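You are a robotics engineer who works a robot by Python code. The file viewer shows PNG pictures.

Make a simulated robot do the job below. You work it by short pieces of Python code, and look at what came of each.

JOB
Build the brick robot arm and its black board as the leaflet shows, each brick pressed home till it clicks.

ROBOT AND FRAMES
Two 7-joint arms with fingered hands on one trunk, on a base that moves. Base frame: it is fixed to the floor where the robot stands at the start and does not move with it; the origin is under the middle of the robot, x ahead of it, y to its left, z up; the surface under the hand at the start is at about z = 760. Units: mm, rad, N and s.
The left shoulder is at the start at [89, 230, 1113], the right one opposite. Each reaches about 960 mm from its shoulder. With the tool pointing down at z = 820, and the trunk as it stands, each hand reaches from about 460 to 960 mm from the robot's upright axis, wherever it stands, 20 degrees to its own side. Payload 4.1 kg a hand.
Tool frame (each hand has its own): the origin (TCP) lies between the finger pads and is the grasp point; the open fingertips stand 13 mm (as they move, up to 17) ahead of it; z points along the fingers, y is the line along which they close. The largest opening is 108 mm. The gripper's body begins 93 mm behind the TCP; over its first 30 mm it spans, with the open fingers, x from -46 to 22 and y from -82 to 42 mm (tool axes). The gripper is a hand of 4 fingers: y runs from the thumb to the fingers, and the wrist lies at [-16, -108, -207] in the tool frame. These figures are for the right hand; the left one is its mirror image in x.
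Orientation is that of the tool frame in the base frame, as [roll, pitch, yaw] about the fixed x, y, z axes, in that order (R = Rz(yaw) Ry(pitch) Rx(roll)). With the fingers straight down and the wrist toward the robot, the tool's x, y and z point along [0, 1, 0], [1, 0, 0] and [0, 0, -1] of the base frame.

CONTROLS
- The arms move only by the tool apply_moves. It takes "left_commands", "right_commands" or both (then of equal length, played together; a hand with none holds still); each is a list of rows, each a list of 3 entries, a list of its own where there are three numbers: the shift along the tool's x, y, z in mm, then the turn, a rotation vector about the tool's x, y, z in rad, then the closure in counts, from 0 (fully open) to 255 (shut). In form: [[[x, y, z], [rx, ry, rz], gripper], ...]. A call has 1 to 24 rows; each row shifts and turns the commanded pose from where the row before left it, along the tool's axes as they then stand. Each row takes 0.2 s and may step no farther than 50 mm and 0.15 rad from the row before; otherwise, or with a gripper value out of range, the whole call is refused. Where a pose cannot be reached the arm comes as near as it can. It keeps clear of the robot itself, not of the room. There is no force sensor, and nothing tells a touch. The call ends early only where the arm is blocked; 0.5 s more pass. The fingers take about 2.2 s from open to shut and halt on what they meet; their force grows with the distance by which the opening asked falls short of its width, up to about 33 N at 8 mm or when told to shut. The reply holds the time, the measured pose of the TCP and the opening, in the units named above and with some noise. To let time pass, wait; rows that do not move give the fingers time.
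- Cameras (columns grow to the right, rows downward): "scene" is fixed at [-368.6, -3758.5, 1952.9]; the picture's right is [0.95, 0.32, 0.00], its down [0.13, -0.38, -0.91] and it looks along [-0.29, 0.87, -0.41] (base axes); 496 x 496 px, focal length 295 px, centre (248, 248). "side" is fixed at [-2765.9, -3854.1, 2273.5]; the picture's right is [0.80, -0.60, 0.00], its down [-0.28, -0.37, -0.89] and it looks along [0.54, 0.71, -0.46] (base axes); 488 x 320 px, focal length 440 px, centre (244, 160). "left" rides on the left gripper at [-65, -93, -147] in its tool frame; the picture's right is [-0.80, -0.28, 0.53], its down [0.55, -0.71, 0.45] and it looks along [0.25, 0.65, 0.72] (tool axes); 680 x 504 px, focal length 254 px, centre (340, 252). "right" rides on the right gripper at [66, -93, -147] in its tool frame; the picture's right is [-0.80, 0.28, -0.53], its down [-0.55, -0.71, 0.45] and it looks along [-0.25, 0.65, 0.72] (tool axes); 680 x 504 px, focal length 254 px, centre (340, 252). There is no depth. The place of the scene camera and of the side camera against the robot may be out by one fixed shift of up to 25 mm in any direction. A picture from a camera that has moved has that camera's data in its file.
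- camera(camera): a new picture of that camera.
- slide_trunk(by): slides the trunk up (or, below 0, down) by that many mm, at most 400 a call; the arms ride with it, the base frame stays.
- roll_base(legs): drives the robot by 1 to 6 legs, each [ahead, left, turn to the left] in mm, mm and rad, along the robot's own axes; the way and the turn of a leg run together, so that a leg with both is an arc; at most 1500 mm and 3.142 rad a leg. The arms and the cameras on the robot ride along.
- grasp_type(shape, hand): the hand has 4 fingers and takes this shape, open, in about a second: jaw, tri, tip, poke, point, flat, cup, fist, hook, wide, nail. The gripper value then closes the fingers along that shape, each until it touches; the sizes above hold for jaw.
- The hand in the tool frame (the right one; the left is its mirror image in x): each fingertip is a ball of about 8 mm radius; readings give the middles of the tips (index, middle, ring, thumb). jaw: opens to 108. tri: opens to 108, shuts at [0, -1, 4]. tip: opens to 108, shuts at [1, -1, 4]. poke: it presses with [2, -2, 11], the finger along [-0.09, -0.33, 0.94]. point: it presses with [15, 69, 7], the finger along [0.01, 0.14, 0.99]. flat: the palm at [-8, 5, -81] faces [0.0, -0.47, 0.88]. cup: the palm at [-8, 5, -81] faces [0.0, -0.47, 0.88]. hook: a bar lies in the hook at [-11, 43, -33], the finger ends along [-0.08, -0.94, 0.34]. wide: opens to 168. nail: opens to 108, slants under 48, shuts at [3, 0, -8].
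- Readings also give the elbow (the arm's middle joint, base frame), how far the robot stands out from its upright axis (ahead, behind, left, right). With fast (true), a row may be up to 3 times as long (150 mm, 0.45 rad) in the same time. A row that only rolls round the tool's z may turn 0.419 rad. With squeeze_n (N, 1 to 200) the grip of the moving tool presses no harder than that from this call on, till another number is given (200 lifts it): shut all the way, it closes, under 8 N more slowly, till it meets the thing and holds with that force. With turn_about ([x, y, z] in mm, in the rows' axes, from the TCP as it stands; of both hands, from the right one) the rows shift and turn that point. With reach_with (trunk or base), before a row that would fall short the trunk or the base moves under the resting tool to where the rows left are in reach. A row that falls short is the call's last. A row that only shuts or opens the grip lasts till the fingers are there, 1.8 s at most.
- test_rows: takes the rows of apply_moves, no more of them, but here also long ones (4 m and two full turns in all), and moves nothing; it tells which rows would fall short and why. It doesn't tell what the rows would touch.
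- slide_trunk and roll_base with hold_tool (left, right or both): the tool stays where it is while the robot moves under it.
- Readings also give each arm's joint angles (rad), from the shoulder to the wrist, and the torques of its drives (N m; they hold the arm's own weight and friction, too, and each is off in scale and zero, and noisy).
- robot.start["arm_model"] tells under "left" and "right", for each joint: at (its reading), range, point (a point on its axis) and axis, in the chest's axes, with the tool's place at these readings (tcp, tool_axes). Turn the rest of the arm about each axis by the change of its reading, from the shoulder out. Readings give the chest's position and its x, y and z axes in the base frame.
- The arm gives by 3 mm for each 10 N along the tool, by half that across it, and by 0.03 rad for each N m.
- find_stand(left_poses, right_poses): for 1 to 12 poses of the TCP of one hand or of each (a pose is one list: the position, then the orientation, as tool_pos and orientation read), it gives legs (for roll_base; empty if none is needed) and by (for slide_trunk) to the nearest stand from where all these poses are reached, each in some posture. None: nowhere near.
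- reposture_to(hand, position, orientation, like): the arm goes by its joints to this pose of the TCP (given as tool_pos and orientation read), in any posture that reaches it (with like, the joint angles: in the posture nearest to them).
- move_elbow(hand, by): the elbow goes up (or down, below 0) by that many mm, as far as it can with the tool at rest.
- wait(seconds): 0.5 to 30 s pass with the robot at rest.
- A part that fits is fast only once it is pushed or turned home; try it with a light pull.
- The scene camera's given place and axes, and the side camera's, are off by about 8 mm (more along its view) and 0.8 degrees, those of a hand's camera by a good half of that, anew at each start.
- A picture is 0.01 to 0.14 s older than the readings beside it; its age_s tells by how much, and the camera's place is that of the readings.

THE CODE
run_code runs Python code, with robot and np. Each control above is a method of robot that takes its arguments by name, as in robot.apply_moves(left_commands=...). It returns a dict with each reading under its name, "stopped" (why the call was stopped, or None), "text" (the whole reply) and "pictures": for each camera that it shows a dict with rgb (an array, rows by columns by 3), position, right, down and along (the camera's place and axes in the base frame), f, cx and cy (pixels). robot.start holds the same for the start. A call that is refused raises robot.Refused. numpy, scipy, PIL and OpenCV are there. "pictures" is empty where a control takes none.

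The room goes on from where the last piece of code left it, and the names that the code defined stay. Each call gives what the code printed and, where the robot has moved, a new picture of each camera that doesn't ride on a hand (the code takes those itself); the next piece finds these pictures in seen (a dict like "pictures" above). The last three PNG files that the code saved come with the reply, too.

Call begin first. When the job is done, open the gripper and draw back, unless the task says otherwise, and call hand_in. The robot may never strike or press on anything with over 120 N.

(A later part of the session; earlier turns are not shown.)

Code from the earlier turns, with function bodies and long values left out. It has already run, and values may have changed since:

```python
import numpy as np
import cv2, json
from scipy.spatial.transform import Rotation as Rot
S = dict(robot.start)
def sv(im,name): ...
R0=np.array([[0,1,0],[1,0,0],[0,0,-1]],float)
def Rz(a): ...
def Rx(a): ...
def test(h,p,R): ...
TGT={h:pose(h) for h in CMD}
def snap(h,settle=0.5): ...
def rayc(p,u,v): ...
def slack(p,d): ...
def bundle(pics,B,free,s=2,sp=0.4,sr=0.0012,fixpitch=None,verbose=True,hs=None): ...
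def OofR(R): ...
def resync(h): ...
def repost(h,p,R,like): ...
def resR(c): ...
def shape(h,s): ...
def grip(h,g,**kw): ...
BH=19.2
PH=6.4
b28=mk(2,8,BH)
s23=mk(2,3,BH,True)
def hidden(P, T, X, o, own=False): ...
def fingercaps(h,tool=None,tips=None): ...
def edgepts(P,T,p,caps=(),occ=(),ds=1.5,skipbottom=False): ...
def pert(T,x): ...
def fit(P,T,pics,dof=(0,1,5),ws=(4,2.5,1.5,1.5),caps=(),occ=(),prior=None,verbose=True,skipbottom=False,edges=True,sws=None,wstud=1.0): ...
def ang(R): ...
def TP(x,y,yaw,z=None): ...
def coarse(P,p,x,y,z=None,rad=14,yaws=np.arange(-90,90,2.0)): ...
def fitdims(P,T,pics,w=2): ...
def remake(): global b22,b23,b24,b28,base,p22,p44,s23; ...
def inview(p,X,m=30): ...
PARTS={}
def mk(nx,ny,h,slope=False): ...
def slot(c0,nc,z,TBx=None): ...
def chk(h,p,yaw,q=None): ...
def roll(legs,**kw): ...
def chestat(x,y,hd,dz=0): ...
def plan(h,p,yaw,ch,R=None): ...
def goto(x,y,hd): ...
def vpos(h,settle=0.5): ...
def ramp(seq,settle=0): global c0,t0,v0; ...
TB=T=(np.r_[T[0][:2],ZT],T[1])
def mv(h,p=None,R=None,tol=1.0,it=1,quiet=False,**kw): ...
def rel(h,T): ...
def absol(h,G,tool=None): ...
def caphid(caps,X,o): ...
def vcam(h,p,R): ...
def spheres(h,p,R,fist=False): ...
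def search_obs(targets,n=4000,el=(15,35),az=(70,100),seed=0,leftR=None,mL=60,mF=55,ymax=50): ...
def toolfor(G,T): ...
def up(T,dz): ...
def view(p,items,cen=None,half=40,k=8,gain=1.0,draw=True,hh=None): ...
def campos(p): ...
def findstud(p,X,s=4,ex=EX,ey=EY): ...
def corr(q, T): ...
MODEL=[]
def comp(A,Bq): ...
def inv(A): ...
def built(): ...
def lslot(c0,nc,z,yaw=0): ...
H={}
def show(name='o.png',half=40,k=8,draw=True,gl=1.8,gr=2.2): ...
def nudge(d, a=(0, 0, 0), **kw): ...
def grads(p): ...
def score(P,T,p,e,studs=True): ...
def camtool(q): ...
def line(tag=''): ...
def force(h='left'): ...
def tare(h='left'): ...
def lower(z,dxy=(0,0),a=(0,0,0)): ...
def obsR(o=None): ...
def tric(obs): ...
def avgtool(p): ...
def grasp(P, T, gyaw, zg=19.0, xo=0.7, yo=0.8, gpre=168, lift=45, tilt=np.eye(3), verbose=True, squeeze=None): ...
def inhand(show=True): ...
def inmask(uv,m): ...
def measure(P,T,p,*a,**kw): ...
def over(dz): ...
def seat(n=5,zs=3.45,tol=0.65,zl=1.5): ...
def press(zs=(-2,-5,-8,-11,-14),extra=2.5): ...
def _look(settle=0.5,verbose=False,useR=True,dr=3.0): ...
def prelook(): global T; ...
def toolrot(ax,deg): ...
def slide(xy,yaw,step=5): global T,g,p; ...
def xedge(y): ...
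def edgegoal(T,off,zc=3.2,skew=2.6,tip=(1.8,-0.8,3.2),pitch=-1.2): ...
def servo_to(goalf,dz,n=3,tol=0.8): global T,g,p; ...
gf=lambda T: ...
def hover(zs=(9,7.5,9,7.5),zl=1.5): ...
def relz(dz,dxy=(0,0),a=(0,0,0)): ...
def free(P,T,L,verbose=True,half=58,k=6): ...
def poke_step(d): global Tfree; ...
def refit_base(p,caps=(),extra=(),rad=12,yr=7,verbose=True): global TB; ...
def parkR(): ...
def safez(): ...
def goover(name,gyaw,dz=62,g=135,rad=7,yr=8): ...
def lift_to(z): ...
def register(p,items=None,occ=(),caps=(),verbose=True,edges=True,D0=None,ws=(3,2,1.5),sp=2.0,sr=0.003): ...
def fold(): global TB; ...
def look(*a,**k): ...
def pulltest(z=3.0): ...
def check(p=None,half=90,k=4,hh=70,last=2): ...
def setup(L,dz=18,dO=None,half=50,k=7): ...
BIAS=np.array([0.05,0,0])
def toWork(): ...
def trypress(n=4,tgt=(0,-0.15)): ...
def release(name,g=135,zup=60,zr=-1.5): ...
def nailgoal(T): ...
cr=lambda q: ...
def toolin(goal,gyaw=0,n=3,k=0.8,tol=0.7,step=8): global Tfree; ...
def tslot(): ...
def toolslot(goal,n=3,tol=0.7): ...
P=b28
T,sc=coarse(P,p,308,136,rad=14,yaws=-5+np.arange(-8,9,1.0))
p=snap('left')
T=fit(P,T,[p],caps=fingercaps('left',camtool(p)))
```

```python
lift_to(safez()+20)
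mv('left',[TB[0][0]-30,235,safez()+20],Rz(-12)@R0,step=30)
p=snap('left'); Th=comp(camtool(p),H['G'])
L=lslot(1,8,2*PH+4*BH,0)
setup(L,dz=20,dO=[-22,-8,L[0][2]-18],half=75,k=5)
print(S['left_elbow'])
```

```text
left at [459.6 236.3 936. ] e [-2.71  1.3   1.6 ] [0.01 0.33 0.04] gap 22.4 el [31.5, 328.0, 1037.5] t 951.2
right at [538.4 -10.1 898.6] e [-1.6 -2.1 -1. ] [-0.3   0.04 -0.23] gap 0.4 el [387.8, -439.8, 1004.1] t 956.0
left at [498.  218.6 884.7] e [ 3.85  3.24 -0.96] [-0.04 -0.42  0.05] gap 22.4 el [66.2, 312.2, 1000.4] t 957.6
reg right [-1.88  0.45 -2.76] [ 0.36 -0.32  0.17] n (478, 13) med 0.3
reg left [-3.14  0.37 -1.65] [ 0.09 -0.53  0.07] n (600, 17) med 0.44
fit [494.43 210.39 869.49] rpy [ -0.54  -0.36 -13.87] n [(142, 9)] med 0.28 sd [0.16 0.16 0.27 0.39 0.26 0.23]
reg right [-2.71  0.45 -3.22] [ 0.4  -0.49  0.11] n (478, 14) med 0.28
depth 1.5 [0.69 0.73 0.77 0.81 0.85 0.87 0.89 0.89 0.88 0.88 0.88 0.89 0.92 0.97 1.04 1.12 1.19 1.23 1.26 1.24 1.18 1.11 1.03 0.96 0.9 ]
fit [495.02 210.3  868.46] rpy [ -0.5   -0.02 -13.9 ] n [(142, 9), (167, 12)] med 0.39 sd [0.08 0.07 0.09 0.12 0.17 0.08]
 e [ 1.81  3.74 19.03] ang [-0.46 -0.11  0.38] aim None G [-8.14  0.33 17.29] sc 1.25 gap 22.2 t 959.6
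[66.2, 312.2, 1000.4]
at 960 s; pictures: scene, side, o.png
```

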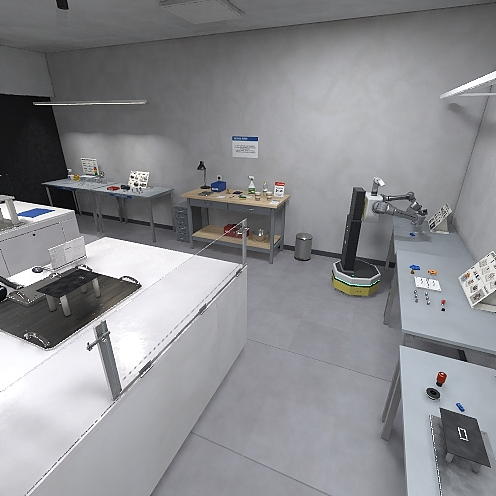

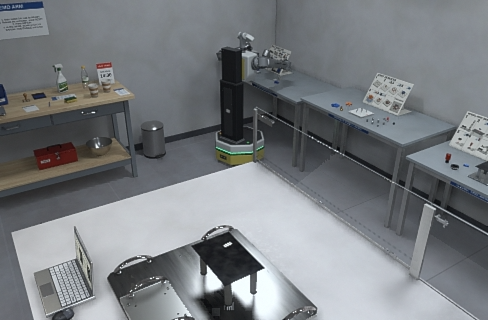

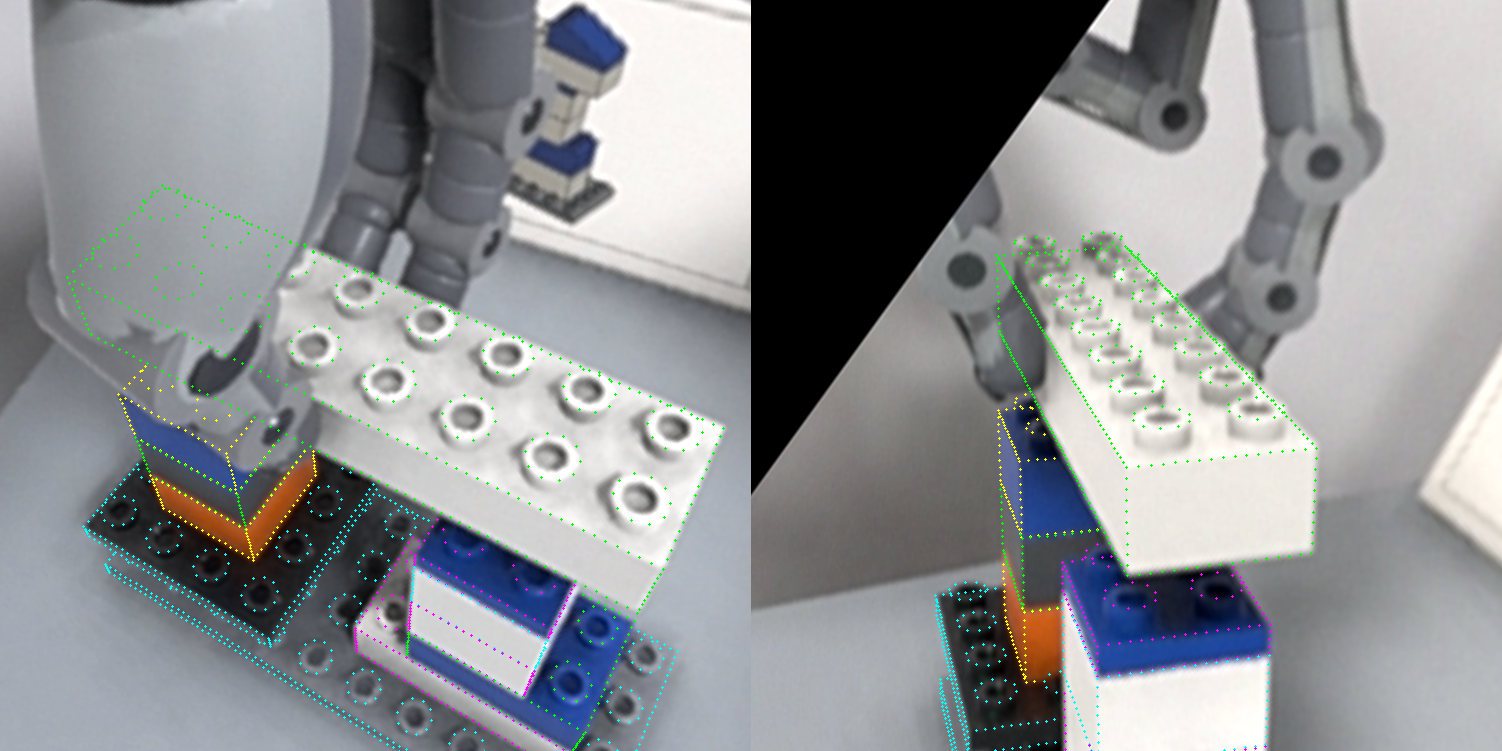

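```python
hover(zl=2.0); show(half=75,k=5,gl=1.2,gr=1.5)
```

```text
start e [ 1.84  3.76 19.  ] ang [-0.53 -0.12  0.36] aim [ 1.84  3.76 19.  ] G [-8.16  0.33 17.31] sc 1.23 gap 22.2 t 960.1
 e [-0.37 -1.93  9.05] ang [-0.15  0.19 -1.15] aim [-0.23 -1.21  9.03] G [-8.58 -0.08 16.99] sc 1.31 gap 22.0 t 961.3
 e [-0.78 -2.12  7.41] ang [-0.16 -0.14 -0.43] aim [-0.35 -0.95  7.46] G [-8.63 -0.12 16.77] sc 1.33 gap 22.0 t 962.5
 e [-0.46 -1.73  9.89] ang [-0.07  0.12 -0.39] aim [-0.21 -0.78  9.4 ] G [-8.57 -0.24 16.94] sc 1.24 gap 22.0 t 963.8
 e [-1.3   0.12  7.23] ang [0.28 0.02 0.08] aim [-0.58  0.05  7.38] G [-8.54  0.17 17.16] sc 1.31 gap 22.0 t 965.0
 e [-0.63 -0.92  6.72] ang [ 0.12  0.05 -0.36] aim [0. 0. 6.] G [-8.69 -0.16 16.82] sc 1.32 gap 22.0 t 966.2
 e [ 0.33 -0.75  3.1 ] ang [ 0.47 -0.04 -0.5 ] aim [0.28 0.41 2.  ] G [-8.67  0.14 17.47] sc 1.32 gap 22.0 t 967.4
     F [ 1.66 -0.49 -0.41]
at 967 s; pictures: scene, side, o.png
```

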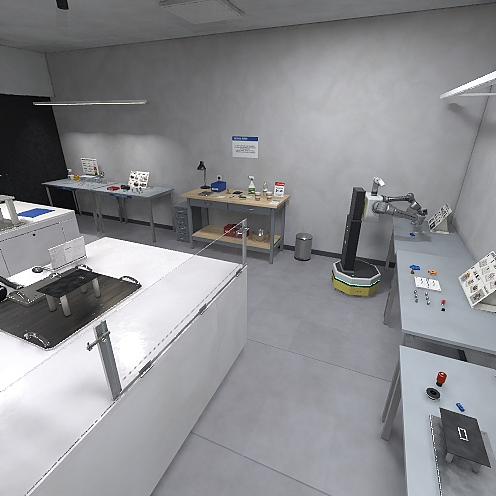

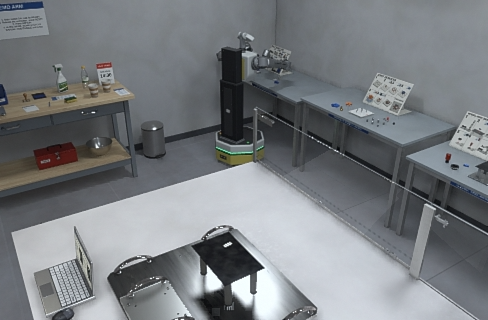

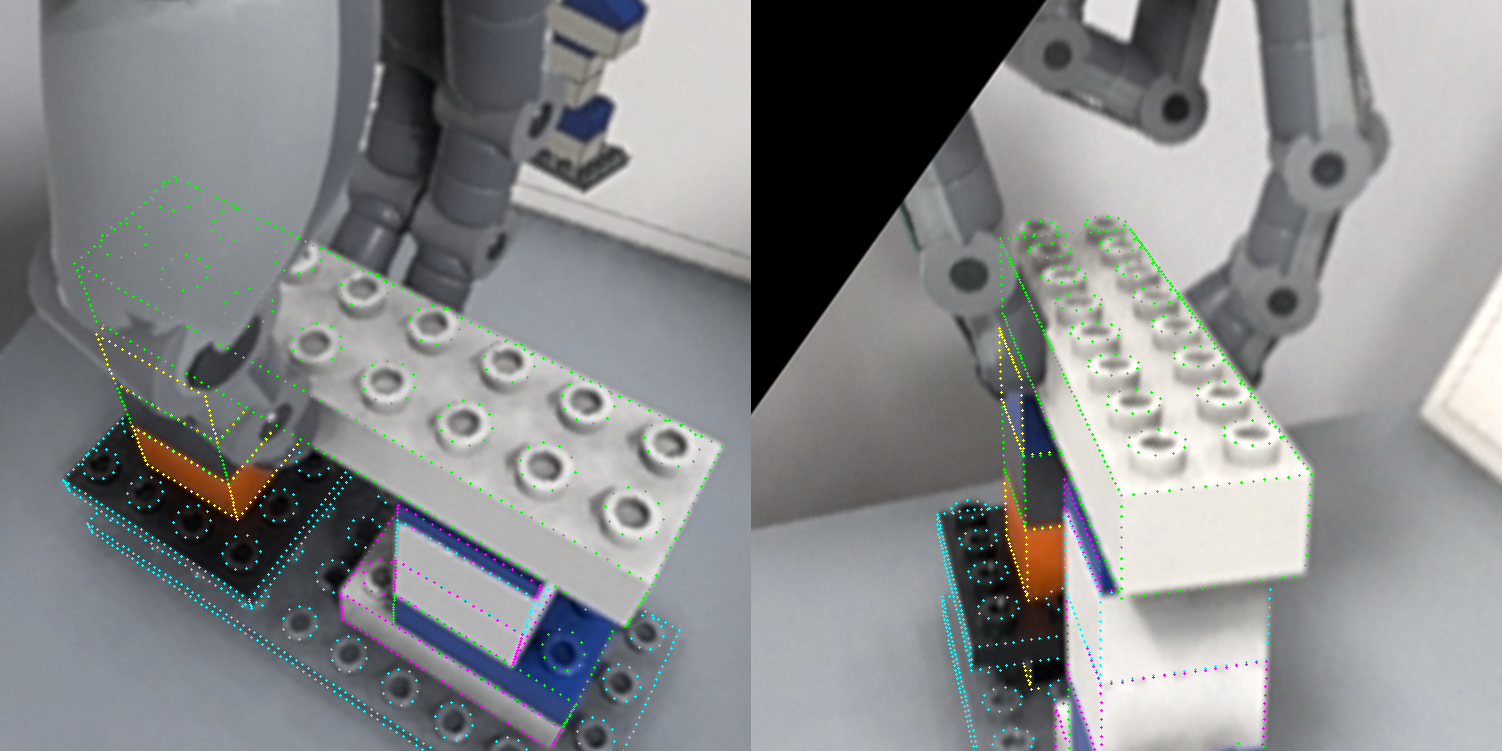

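```python
lower(0.6,(-0.3,0.55),[-0.2,0,0.4]); look(); line()
```

```text
e [ 0.29 -0.37  3.1 ] ang [ 0.71  0.01 -0.21] aim [-0.02  0.96  0.6 ] G [-8.4  -0.09 16.95] sc 1.33 gap 21.9 t 968.6
     F [ 2.23 -0.33  1.61]
 e [ 0.21 -0.3   3.07] ang [ 0.73  0.05 -0.18] aim [-0.02  0.96  0.6 ] G [-8.37 -0.1  17.19] sc 1.28 gap 21.9 t 969.1
at 969 s; pictures: scene, side
```

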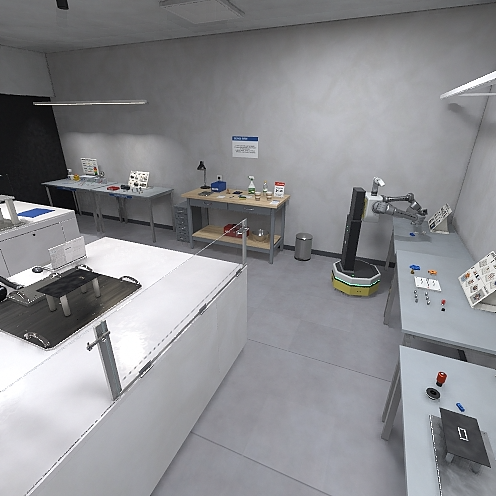

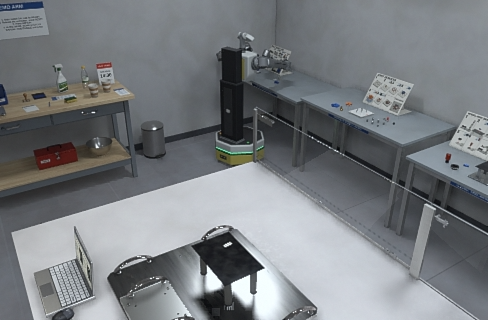

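```python
lower(-1.0,(-0.3,0.2),[-0.2,0,0.3]); lower(-3.5)
```

```text
e [ 0.26 -0.33  2.96] ang [ 0.7   0.17 -0.22] aim [-0.32  1.16 -1.  ] G [-8.38 -0.22 16.94] sc 1.31 gap 22.0 t 970.3
     F [ 0.57 -0.14  3.98]
 e [ 0.2  -0.54  3.02] ang [ 0.74  0.13 -0.23] aim [-0.32  1.16 -3.5 ] G [-8.53 -0.32 16.51] sc 1.31 gap 21.9 t 971.5
     F [ 0.36 -1.62  8.82]
at 972 s; pictures: scene, side
```

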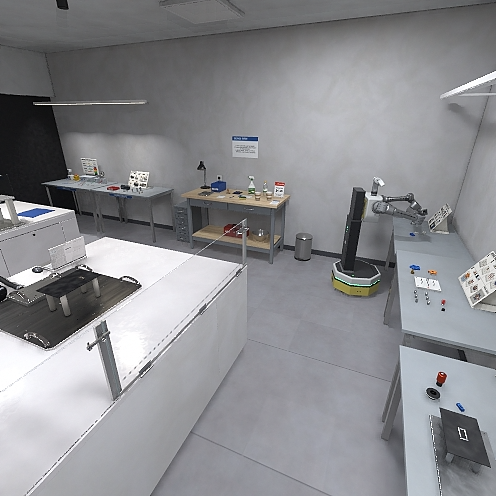

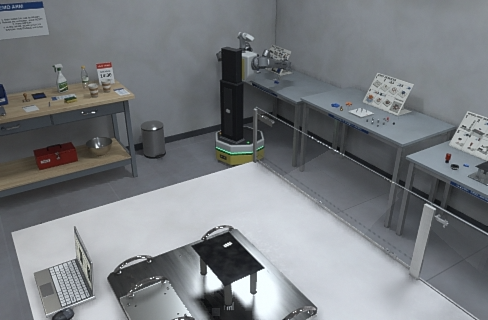

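```python
for z in (-6.5,-9.5):
    lower(z)
show(half=75,k=5,gl=1.2,gr=1.5,draw=False)
```

```text
e [ 0.22 -0.61  2.82] ang [ 0.96  0.3  -0.18] aim [-0.32  1.16 -6.5 ] G [-8.17 -0.37 16.56] sc 1.29 gap 22.5 t 972.7
     F [-0.23 -0.59 12.24]
 e [-0.23 -0.15  2.43] ang [0.55 1.19 0.4 ] aim [-0.32  1.16 -9.5 ] G [-7.89 -1.02 15.62] sc 0.93 gap 23.1 t 974.0
     F [ 1.87 -0.4  16.2 ]
at 974 s; pictures: scene, side, o.png
```

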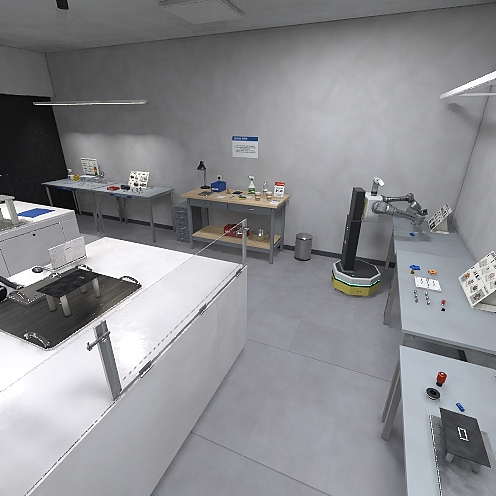

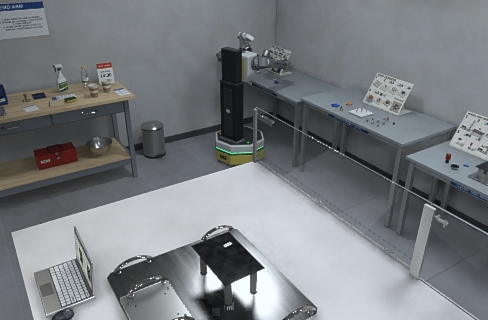

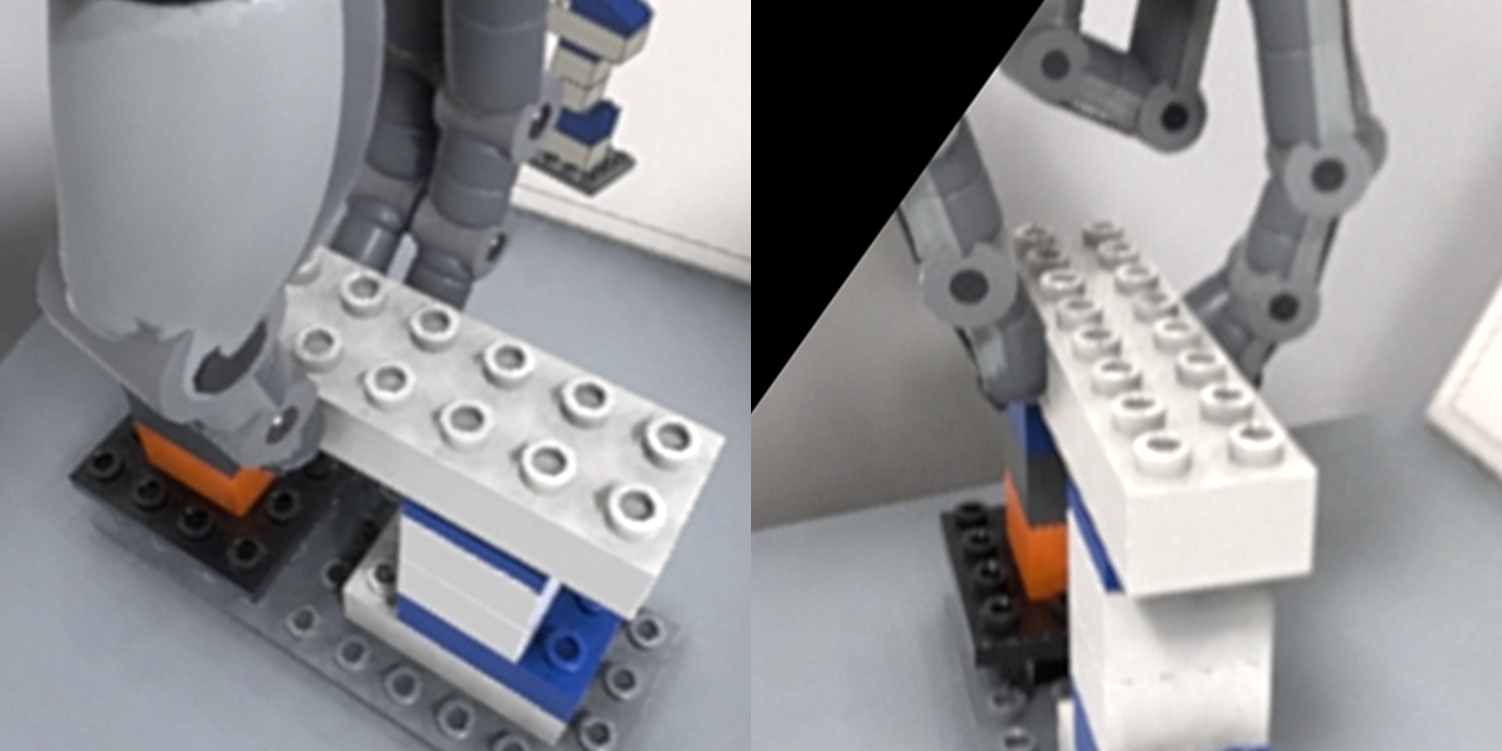

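```python
def multi(P,qs,L,starts,caps):
    Tt=comp(TB,L); res=[]
    for z,rx in starts:
        T0=(Tt[0]+[0,0,z],Tt[1]@Rx(rx))
        T=fit(P,T0,qs,dof=range(6),caps=caps,occ=built()[1:] if all(Pk is not P for n,Pk,Tk in MODEL) else (),prior=[1,1,2,3,3,1],ws=(2,1.5,1.25),verbose=False)
        sc=[score(P,T,q,edgepts(P,T,q,caps,())) for q in qs]
        e=TB[1].T@(T[0]-Tt[0])-BIAS; ea=np.degrees(TB[1].T@Rot.from_matrix(T[1]@Tt[1].T).as_rotvec())
        print((z,rx),e,ea,np.round(sc,2),'left',round(e[2]+48*np.radians(ea[0]),2),'right',round(e[2]-32*np.radians(ea[0]),2)); res.append((sum(sc),T))
    return max(res,key=lambda r:r[0])[1]
Tb=multi(P,H['qs'],L,[(2.8,0),(1.6,-2),(1.2,2),(0,0)],fingercaps('left',H['tool']))
H['T']=Tb; H['G']=comp(inv(H['tool']),Tb); print(H['G'][0]); show(half=75,k=5,gl=1.2,gr=1.5)
```

```text
(2.8, 0) [-0.35 -0.45  2.95] [-0.29  0.49  0.08] [1.13 0.91] left 2.71 right 3.12
(1.6, -2) [-0.36 -0.53  3.07] [-0.48  0.26  0.04] [1.13 0.9 ] left 2.67 right 3.34
(1.2, 2) [-0.07 -0.15  2.47] [0.72 0.64 0.16] [1.09 1.07] left 3.08 right 2.06
(0, 0) [-0.14 -0.1   2.63] [0.92 0.75 0.25] [1.09 1.02] left 3.4 right 2.12
[-7.89 -0.86 15.59]
at 974 s; pictures: o.png
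```

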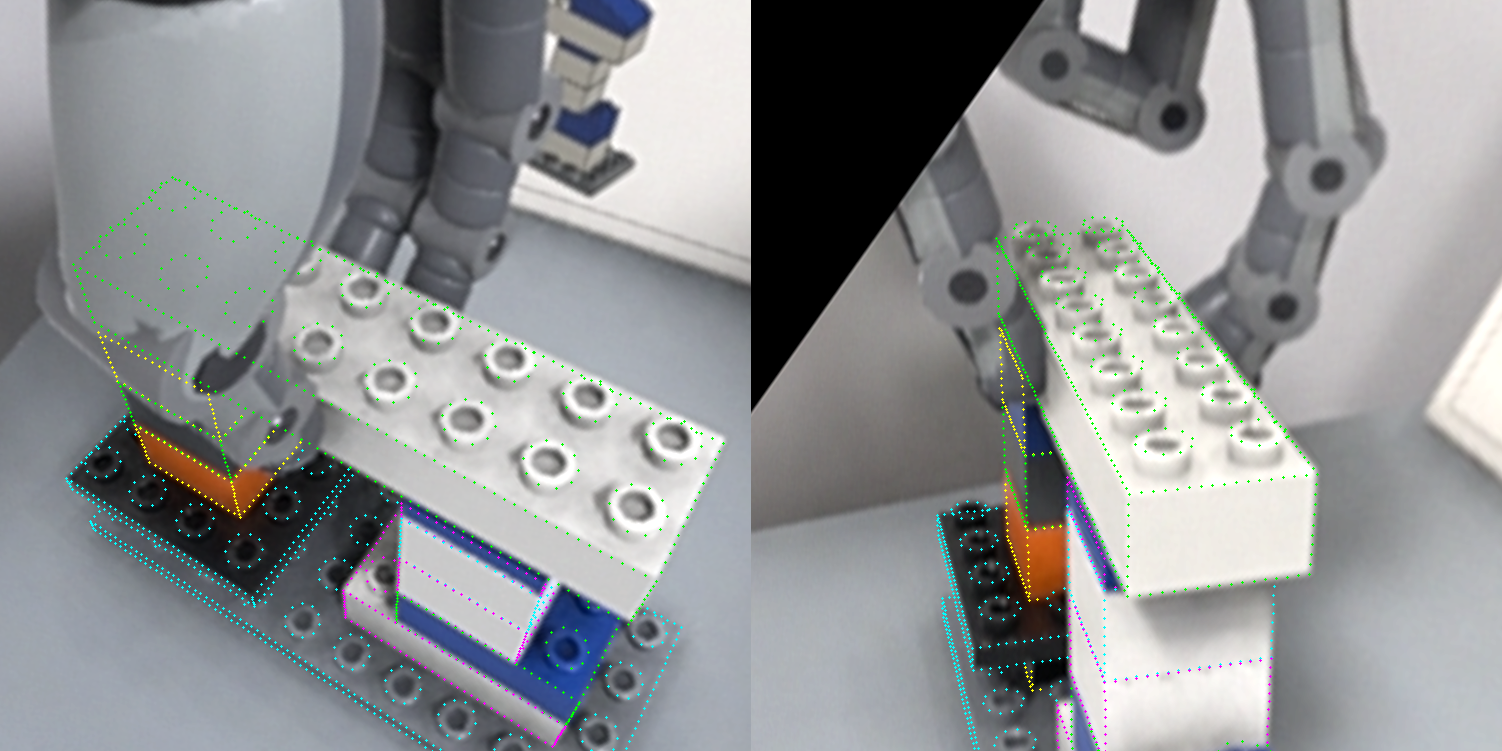

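```python
for z in (-12.5,-15.5,-18.5):
    lower(z)
    if H['e'][2]<0.7 or abs(H['ea'][0])>1.6 or np.linalg.norm(H['e'][:2])>1.5: break
Tb=multi(P,H['qs'],L,[(2.5,0),(1.6,-2),(1.2,2),(0,0)],fingercaps('left',H['tool']))
H['T']=Tb; H['G']=comp(inv(H['tool']),Tb); print(H['G'][0]); show(half=75,k=5,gl=1.2,gr=1.5,draw=False)
```

```text
e [ 0.11 -0.76  1.79] ang [ 0.23 -0.75 -0.01] aim [ -0.32   1.16 -12.5 ] G [-8.09 -0.11 15.55] sc 1.31 gap 23.5 t 975.2
     F [-1.61  0.1  20.93]
 e [-0.05 -0.38 -0.62] ang [ 0.37 -0.21  0.08] aim [ -0.32   1.16 -15.5 ] G [-7.97 -0.91 14.82] sc 1.3 gap 24.0 t 976.4
     F [-2.12  0.32 21.88]
(2.5, 0) [-0.51 -0.48  0.46] [ 0.21 -0.43  0.04] [1.13 0.92] left 0.63 right 0.34
(1.6, -2) [-1.08 -2.8   1.12] [-3.08 -0.47 -0.11] [0.86 0.8 ] left -1.46 right 2.84
(1.2, 2) [-0.06 -0.38 -0.59] [ 0.4  -0.2   0.08] [1.15 1.31] left -0.25 right -0.81
(0, 0) [-0.06 -0.38 -0.6 ] [ 0.38 -0.2   0.08] [1.15 1.31] left -0.28 right -0.81
[-7.97 -0.91 14.81]
at 976 s; pictures: scene, side, o.png
```

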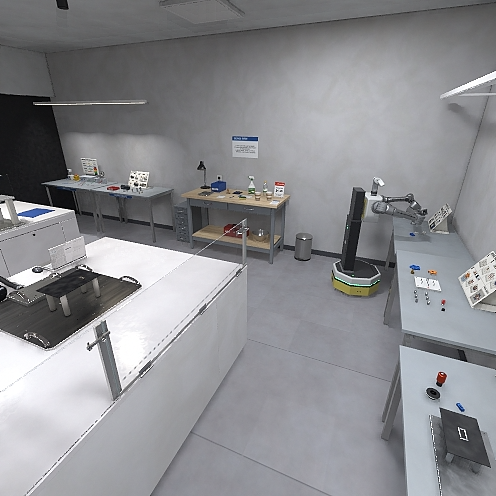

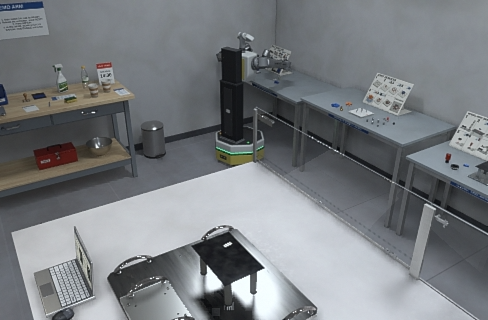

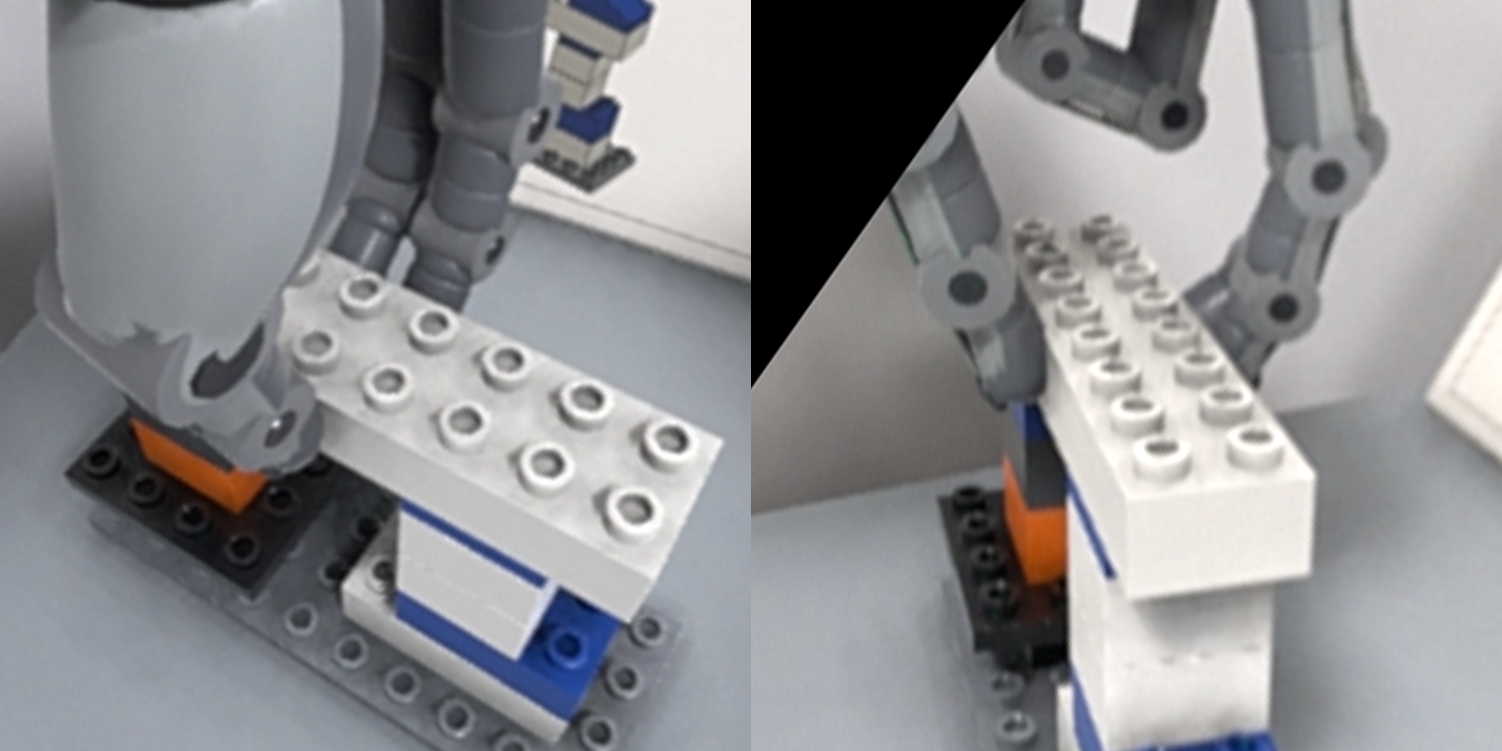

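```python
lower(-18); lower(-8)
p=release('w28',zr=-2.0); check(p,last=3,hh=85)
```

```text
e [-0.13 -0.57 -0.55] ang [ 0.44 -0.27  0.07] aim [ -0.32   1.16 -18.  ] G [-7.8  -0.98 14.43] sc 1.32 gap 24.1 t 977.6
     F [ 0.12  1.93 24.68]
 e [-0.01 -0.43 -0.73] ang [ 0.49 -0.28  0.1 ] aim [-0.32  1.16 -8.  ] G [-7.81 -0.8  15.52] sc 1.22 gap 24.0 t 978.8
     F [ 3.21 -1.07  8.36]
 e [ 0.42  2.53 -2.04] ang [0.47 0.29 0.32] aim [-0.32  1.16 -2.  ] G [-7.8  -1.95 13.26] sc 1.21 gap 23.5 t 980.1
     F [ 0.25  0.06 -0.44]
plate coarse [  0.8  494.41 209.05 -13.05] studs 30 -> [494.88 209.09 759.07] [ -0.09   0.06 -13.01] n (661, 29) med 0.33
meds 0.31 0.33
blue22 [ 0.25  0.46 -0.32] [ 0.29 -0.2   0.21]
bplate [-0.08 -0.08 -0.01] [-0.01  0.17 -0.22]
w28 [0.31 0.07 0.03] [-0.05 -0.88  0.03]
at 985 s; pictures: scene, side, chk.png
```

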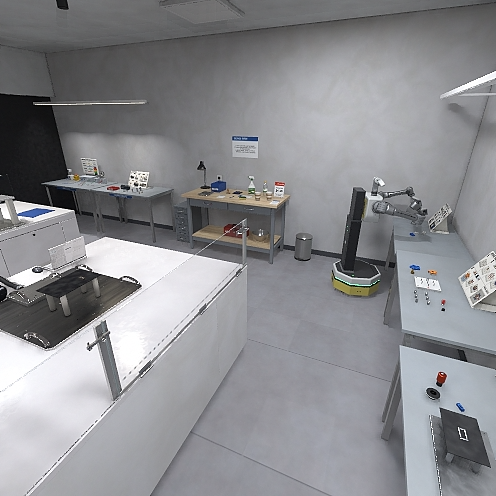

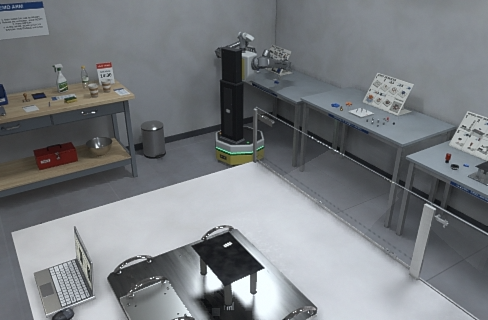

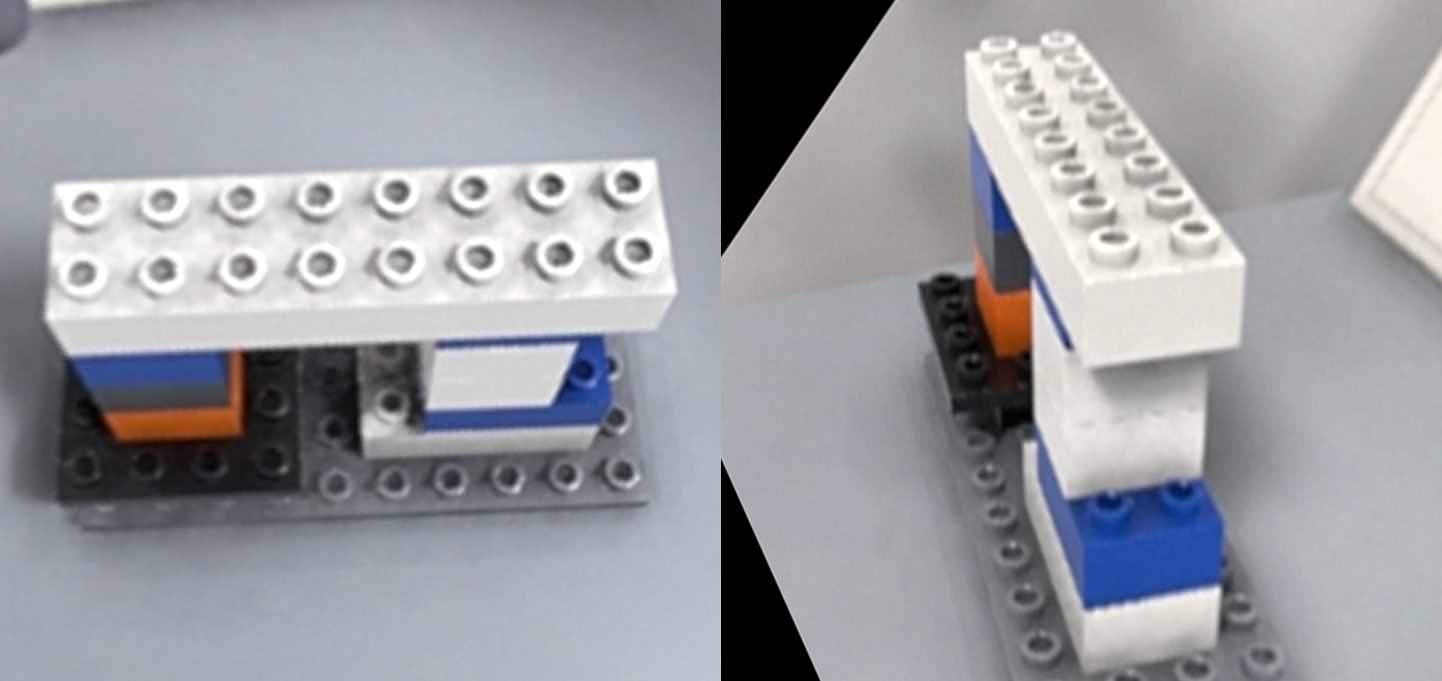

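```python
parkR()
mv('left',[500,170,960],Rz(-8)@R0@toolrot('x',-20),step=30)
p=snap('left'); sv(cv2.resize(p['rgb'],None,fx=2,fy=2,interpolation=cv2.INTER_CUBIC),'o.png')
print(p['along'],p['position'])
```

```text
right at [ 522.3 -450.2  941.4] e [ 2.3 -0.2  1.4] [0.35 0.2  0.11] gap 0.4 el [247.7, -800.2, 1098.4] t 988.3
left at [499.5 168.7 957.6] e [-0.5 -1.3 -2.4] [0.13 0.12 0.22] gap 51.4 el [33.2, 317.8, 975.9] t 990.1
[ 0.88  0.13 -0.46] [ 355.1  121.1 1066.5]
at 991 s; pictures: scene, side, o.png
```

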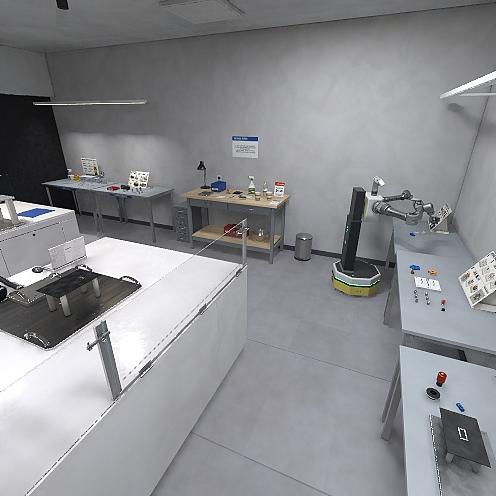

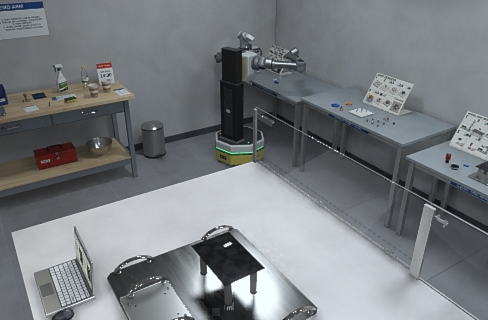

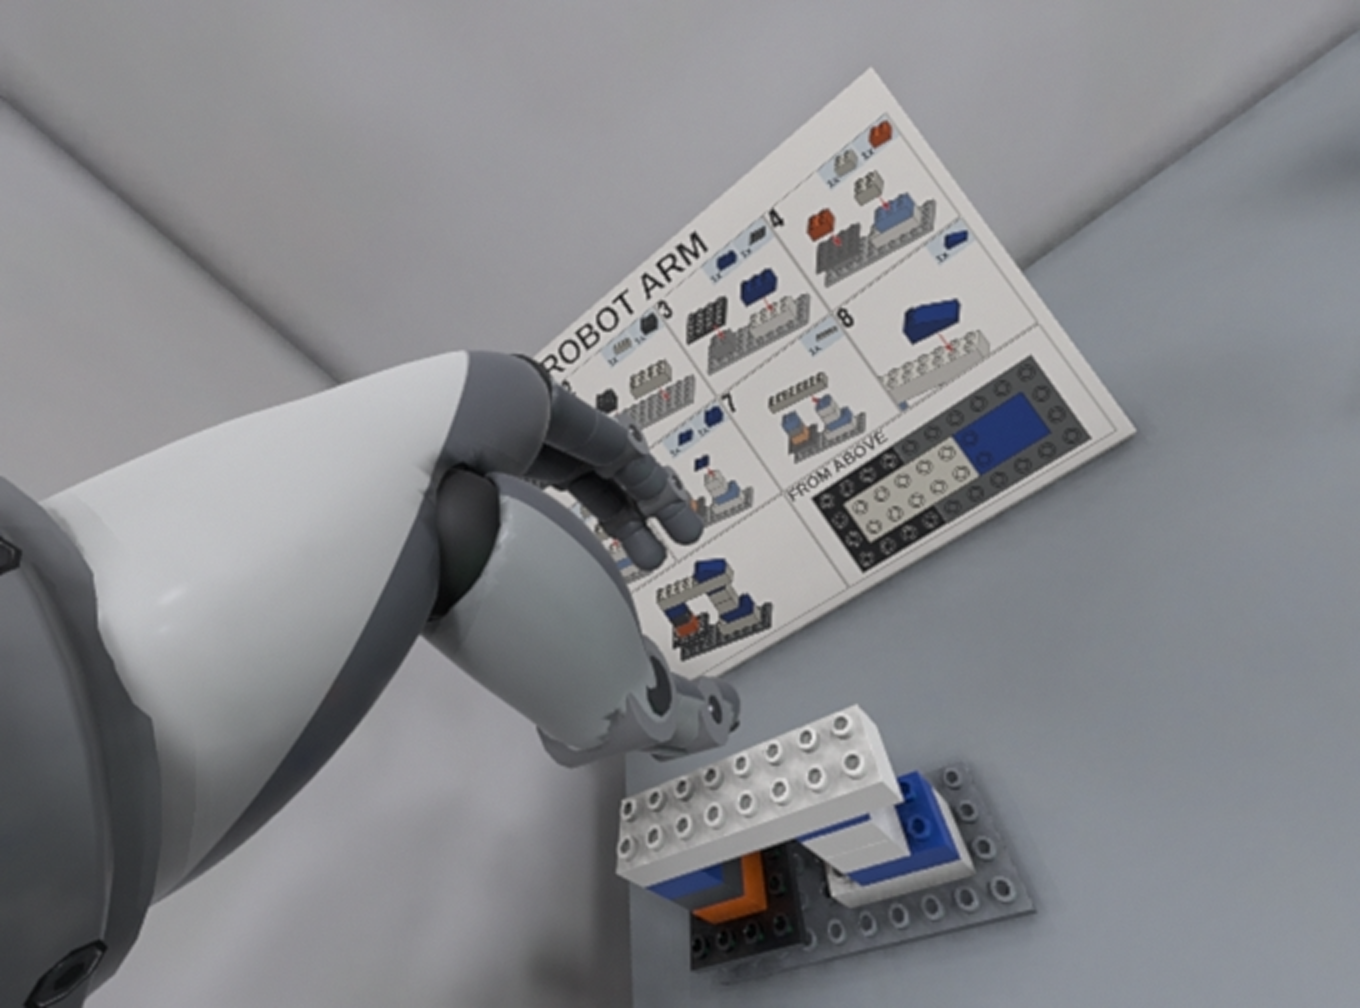

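```python
mv('left',[490,-10,950],Rz(0)@R0,step=35,quiet=True)
mv('right',[520,-540,940],Rz(25)@R0,quiet=True)
goto(-270,-345,10); print(S['robot x, y, heading'],TGT['left'][0],TGT['right'][0],S['right_elbow'])
print(test('left',np.array([402,-285,776.]),Rz(30)@R0)['text'])
print({k:(v if np.isscalar(v) else np.array(v).round(1).tolist()) for k,v in s23.items() if k in('a','b','h','V','studs','N','D')})
```

```text
base [-269.9, -346.1, 0.179] [345.0, -93.9, 952.4] [357.9, -623.8, 938.9] 996.4
[-269.9, -346.1, 0.179] [345.  -93.9 952.4] [ 357.9 -623.8  938.9] [5.5, -912.5, 1143.3]
every row is in reach
left fingertips at the last pose, as now bent (base frame): [[434.0, -276.0, 772.0], [425.0, -261.0, 772.0], [382.0, -265.0, 836.0], [370.0, -299.0, 773.0]]
every row is in reach
left fingertips at the last pose, as now bent (base frame): [[434.0, -276.0, 772.0], [425.0, -261.0, 772.0], [382.0, -265.0, 836.0], [370.0, -299.0, 773.0]]
{'h': 19.2, 'a': 15.67, 'b': 23.67, 'V': [[-15.7, 23.7, 0.0], [-15.7, 23.7, 18.8], [-15.7, 8.0, 18.8], [-15.7, -23.7, 3.4], [-15.7, -23.7, 0.0], [15.7, 23.7, 0.0], [15.7, 23.7, 18.8], [15.7, 8.0, 18.8], [15.7, -23.7, 3.4], [15.7, -23.7, 0.0]], 'N': [[-1.0, -0.0, 0.0], [1.0, 0.0, -0.0], [0.0, 1.0, 0.0], [-0.0, 0.0, 1.0], [0.0, -0.4, 0.9], [0.0, -1.0, 0.0], [0.0, 0.0, -1.0]], 'D': [15.7, 15.7, 23.7, 19.2, 13.6, 23.7, 0.0], 'studs': [[-8.0, 16.0, 23.5], [8.0, 16.0, 23.5]]}
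at 996 s; pictures: scene, side
```

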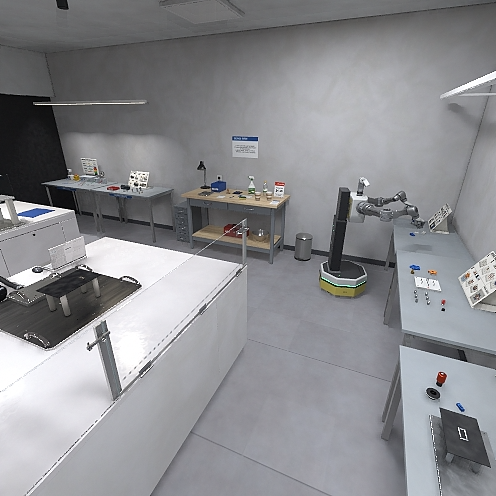

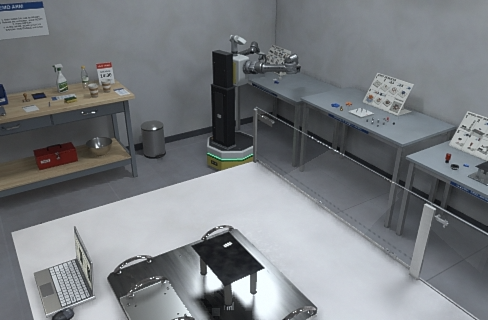

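```python
P=s23
mv('left',[395,-270,880],Rz(25)@R0,step=35); mv('left',[395,-270,830],Rz(28)@R0,step=20)
p=snap('left')
T,sc=coarse(P,p,402,-285,rad=14,yaws=30+np.arange(-20,21,2.0)); print(T[0],ang(T[1]),sc)
T=fit(P,T,[p],caps=fingercaps('left',camtool(p))); PARTS['slope']=(P,T); print(S['left_joint angles'])
sv(np.hstack([view(p,[(P,T)],half=50,k=6,gain=1.4),view(p,[(P,T)],half=50,k=6,gain=1.6,draw=False)]),'o.png')
```

```text
left at [ 392.6 -270.3  875.2] e [-2.4 -0.3 -4.8] [ 0.19 -0.14 -0.18] gap 51.4 el [126.1, -22.3, 965.0] t 998.2
left at [ 394.6 -270.   831.5] e [-0.4  0.   1.5] [-0.05  0.21  0.03] gap 51.4 el [118.5, -26.4, 941.4] t 999.3
[ 402.4 -283.   759.8] [ 0.  0. 36.] 0.6367336511611938
fit [ 402.6  -282.73  759.8 ] rpy [ 0.    0.   35.91] n [(135, 2)] med 0.29 sd [0.07 0.09 0.   0.   0.   0.29]
[1.122, 0.278, -1.047, 1.662, 0.482, -1.862, 1.59]
at 1000 s; pictures: scene, side, o.png
```

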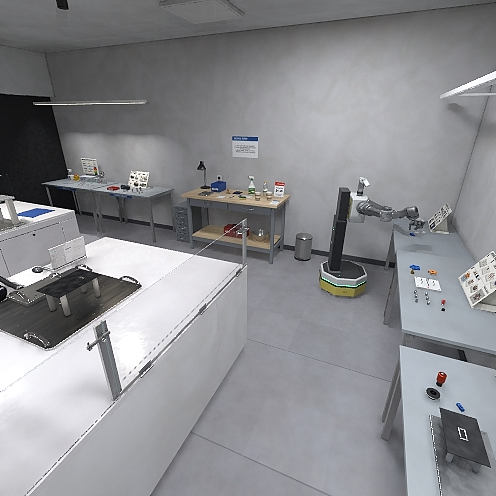

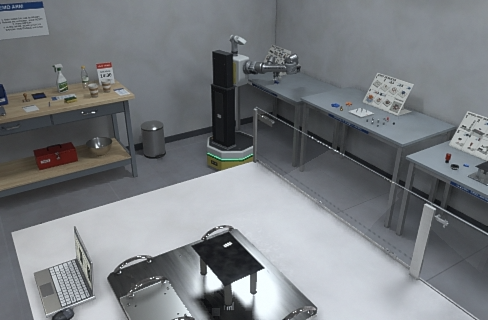

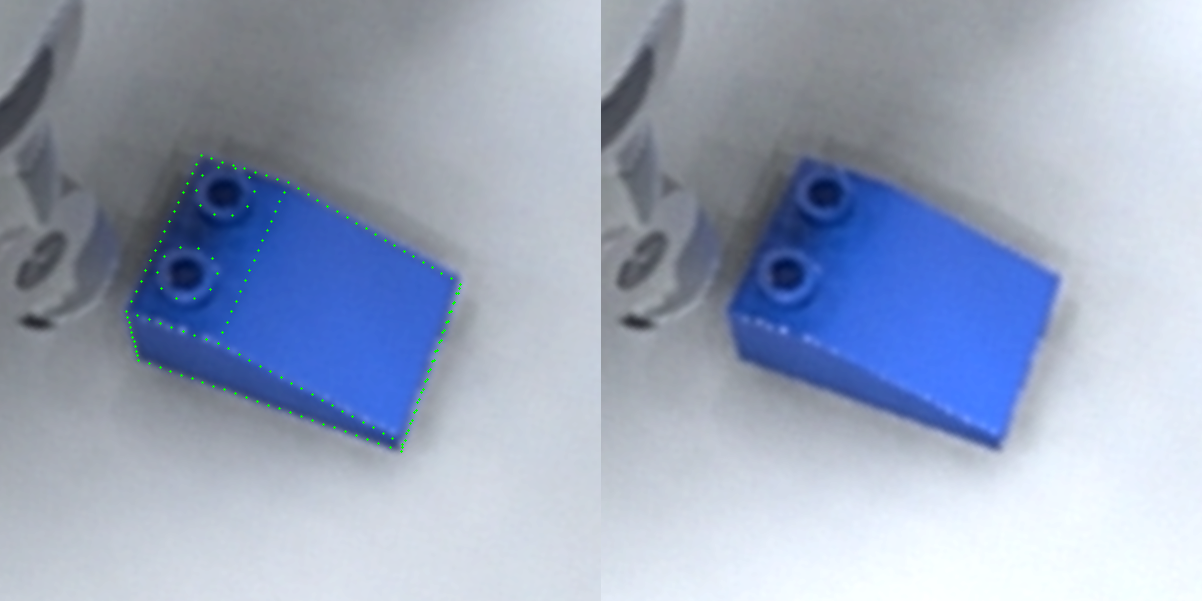

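```python
print(test('left',T[0]+[0,0,14],Rz(36)@R0)['text'][:80])
G=grasp(P,T,0,zg=14.2,xo=-3.5,squeeze=200,lift=25)
```

```text
every row is in reach
left fingertips at the last pose, as now bent (base frame): [[434.0, -271.0, 769.0], [423.0, -256.0, 769.0], [380.0, -265.0, 833.0], [373.0, -300.0, 770.0]]
every row is in reach
left fingertips at the last pose, as now bent (base frame)
pre-grasp err [1.09 1.79 2.15] [-0.16 -0.42 -0.3 ]
pre-grasp err [ 1.38 -0.21  1.24] [-0.35  0.18 -0.77]
pre-grasp err [ 1.03 -1.62 -0.16] [-0.11 -0.24 -0.43]
pre-grasp err [-0.87  0.7   1.02] [ 0.47 -0.01  0.57]
pre-grasp err [-1.05 -0.06  0.08] [ 0.02 -0.12  0.17]
gap 23.1 [[-9.2, 20.6, 5.1], [9.1, 20.7, 3.7], [26.3, -6.8, -67.0], [1.2, -20.4, 2.6]]
fit [ 400.33 -289.03  789.65] rpy [-0.24  1.34 38.  ] n [(92, 0)] med 0.46 sd [0.63 0.92 1.51 1.37 1.   0.63]
G [-5.25 -2.36  8.66] [-0.15  1.37  1.43] gap 22.8 [[-9.7, 20.0, 4.0], [9.1, 20.7, 3.7], [27.3, -4.2, -70.5], [1.2, -20.4, 2.6]]
at 1012 s; pictures: scene, side, o.png
```

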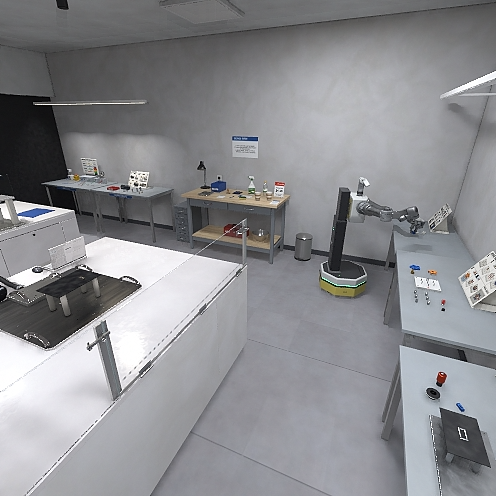

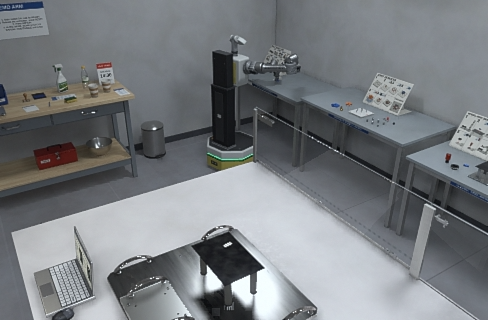

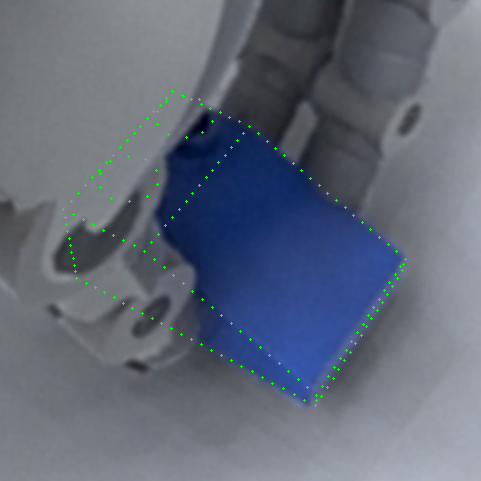

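```python
print(G[0],ang(R0@G[1]))
G1=H['G']; p=snap('left',2.0); ct=camtool(p)
Th=fit(P,comp(ct,(np.array([G[0][0],0.2,G[0][2]]),G[1])),[p],dof=range(6),caps=fingercaps('left',ct),prior=[2,0.3,0.1,2,2,3],ws=(2.5,1.5)); H['G']=comp(inv(ct),Th); print(H['G'][0],ang(R0@H['G'][1]),S['left_finger_gap'])
im0=view(p,[(P,Th)],half=40,k=6,gain=1.4)
mv('left',[390,-270,870],step=20,quiet=True)
toWork(); print(S['left_finger_gap'],S['left_fingertips'])
p=snap('left'); Th=comp(camtool(p),H['G'])
sv(np.hstack([im0,view(p,[(P,Th)],half=40,k=6,gain=1.4)]),'o.png')
```

```text
[-4.07  1.65 14.28] [ 0.06  0.11 -0.17]
fit [ 402.31 -285.83  784.04] rpy [ 2.53  0.65 36.68] n [(94, 0)] med 0.51 sd [0.21 0.21 0.11 1.22 1.24 0.59]
[-3.93  1.07 14.26] [2.61 0.68 0.11] 22.9
left at [319.8 -92.1 951.6] e [-0.2 -2.1 -2. ] [ 0.13 -0.24 -0.02] gap 23.1 el [6.0, 209.3, 1077.0] t 1017.2
base [-108.7, -278.8, 0.203] [473.4, -7.5, 950.9] [525.7, -538.6, 939.1] 1019.8
plate coarse [  0.79 493.88 208.59 -13.01] studs 28 -> [493.66 208.72 759.52] [ -0.05   0.21 -13.04] n (637, 26) med 0.36
22.6 [[-10.3, 19.2, 4.2], [9.1, 21.0, 3.5], [27.3, -4.2, -70.5], [1.2, -20.4, 2.6]]
at 1024 s; pictures: scene, side, o.png
```

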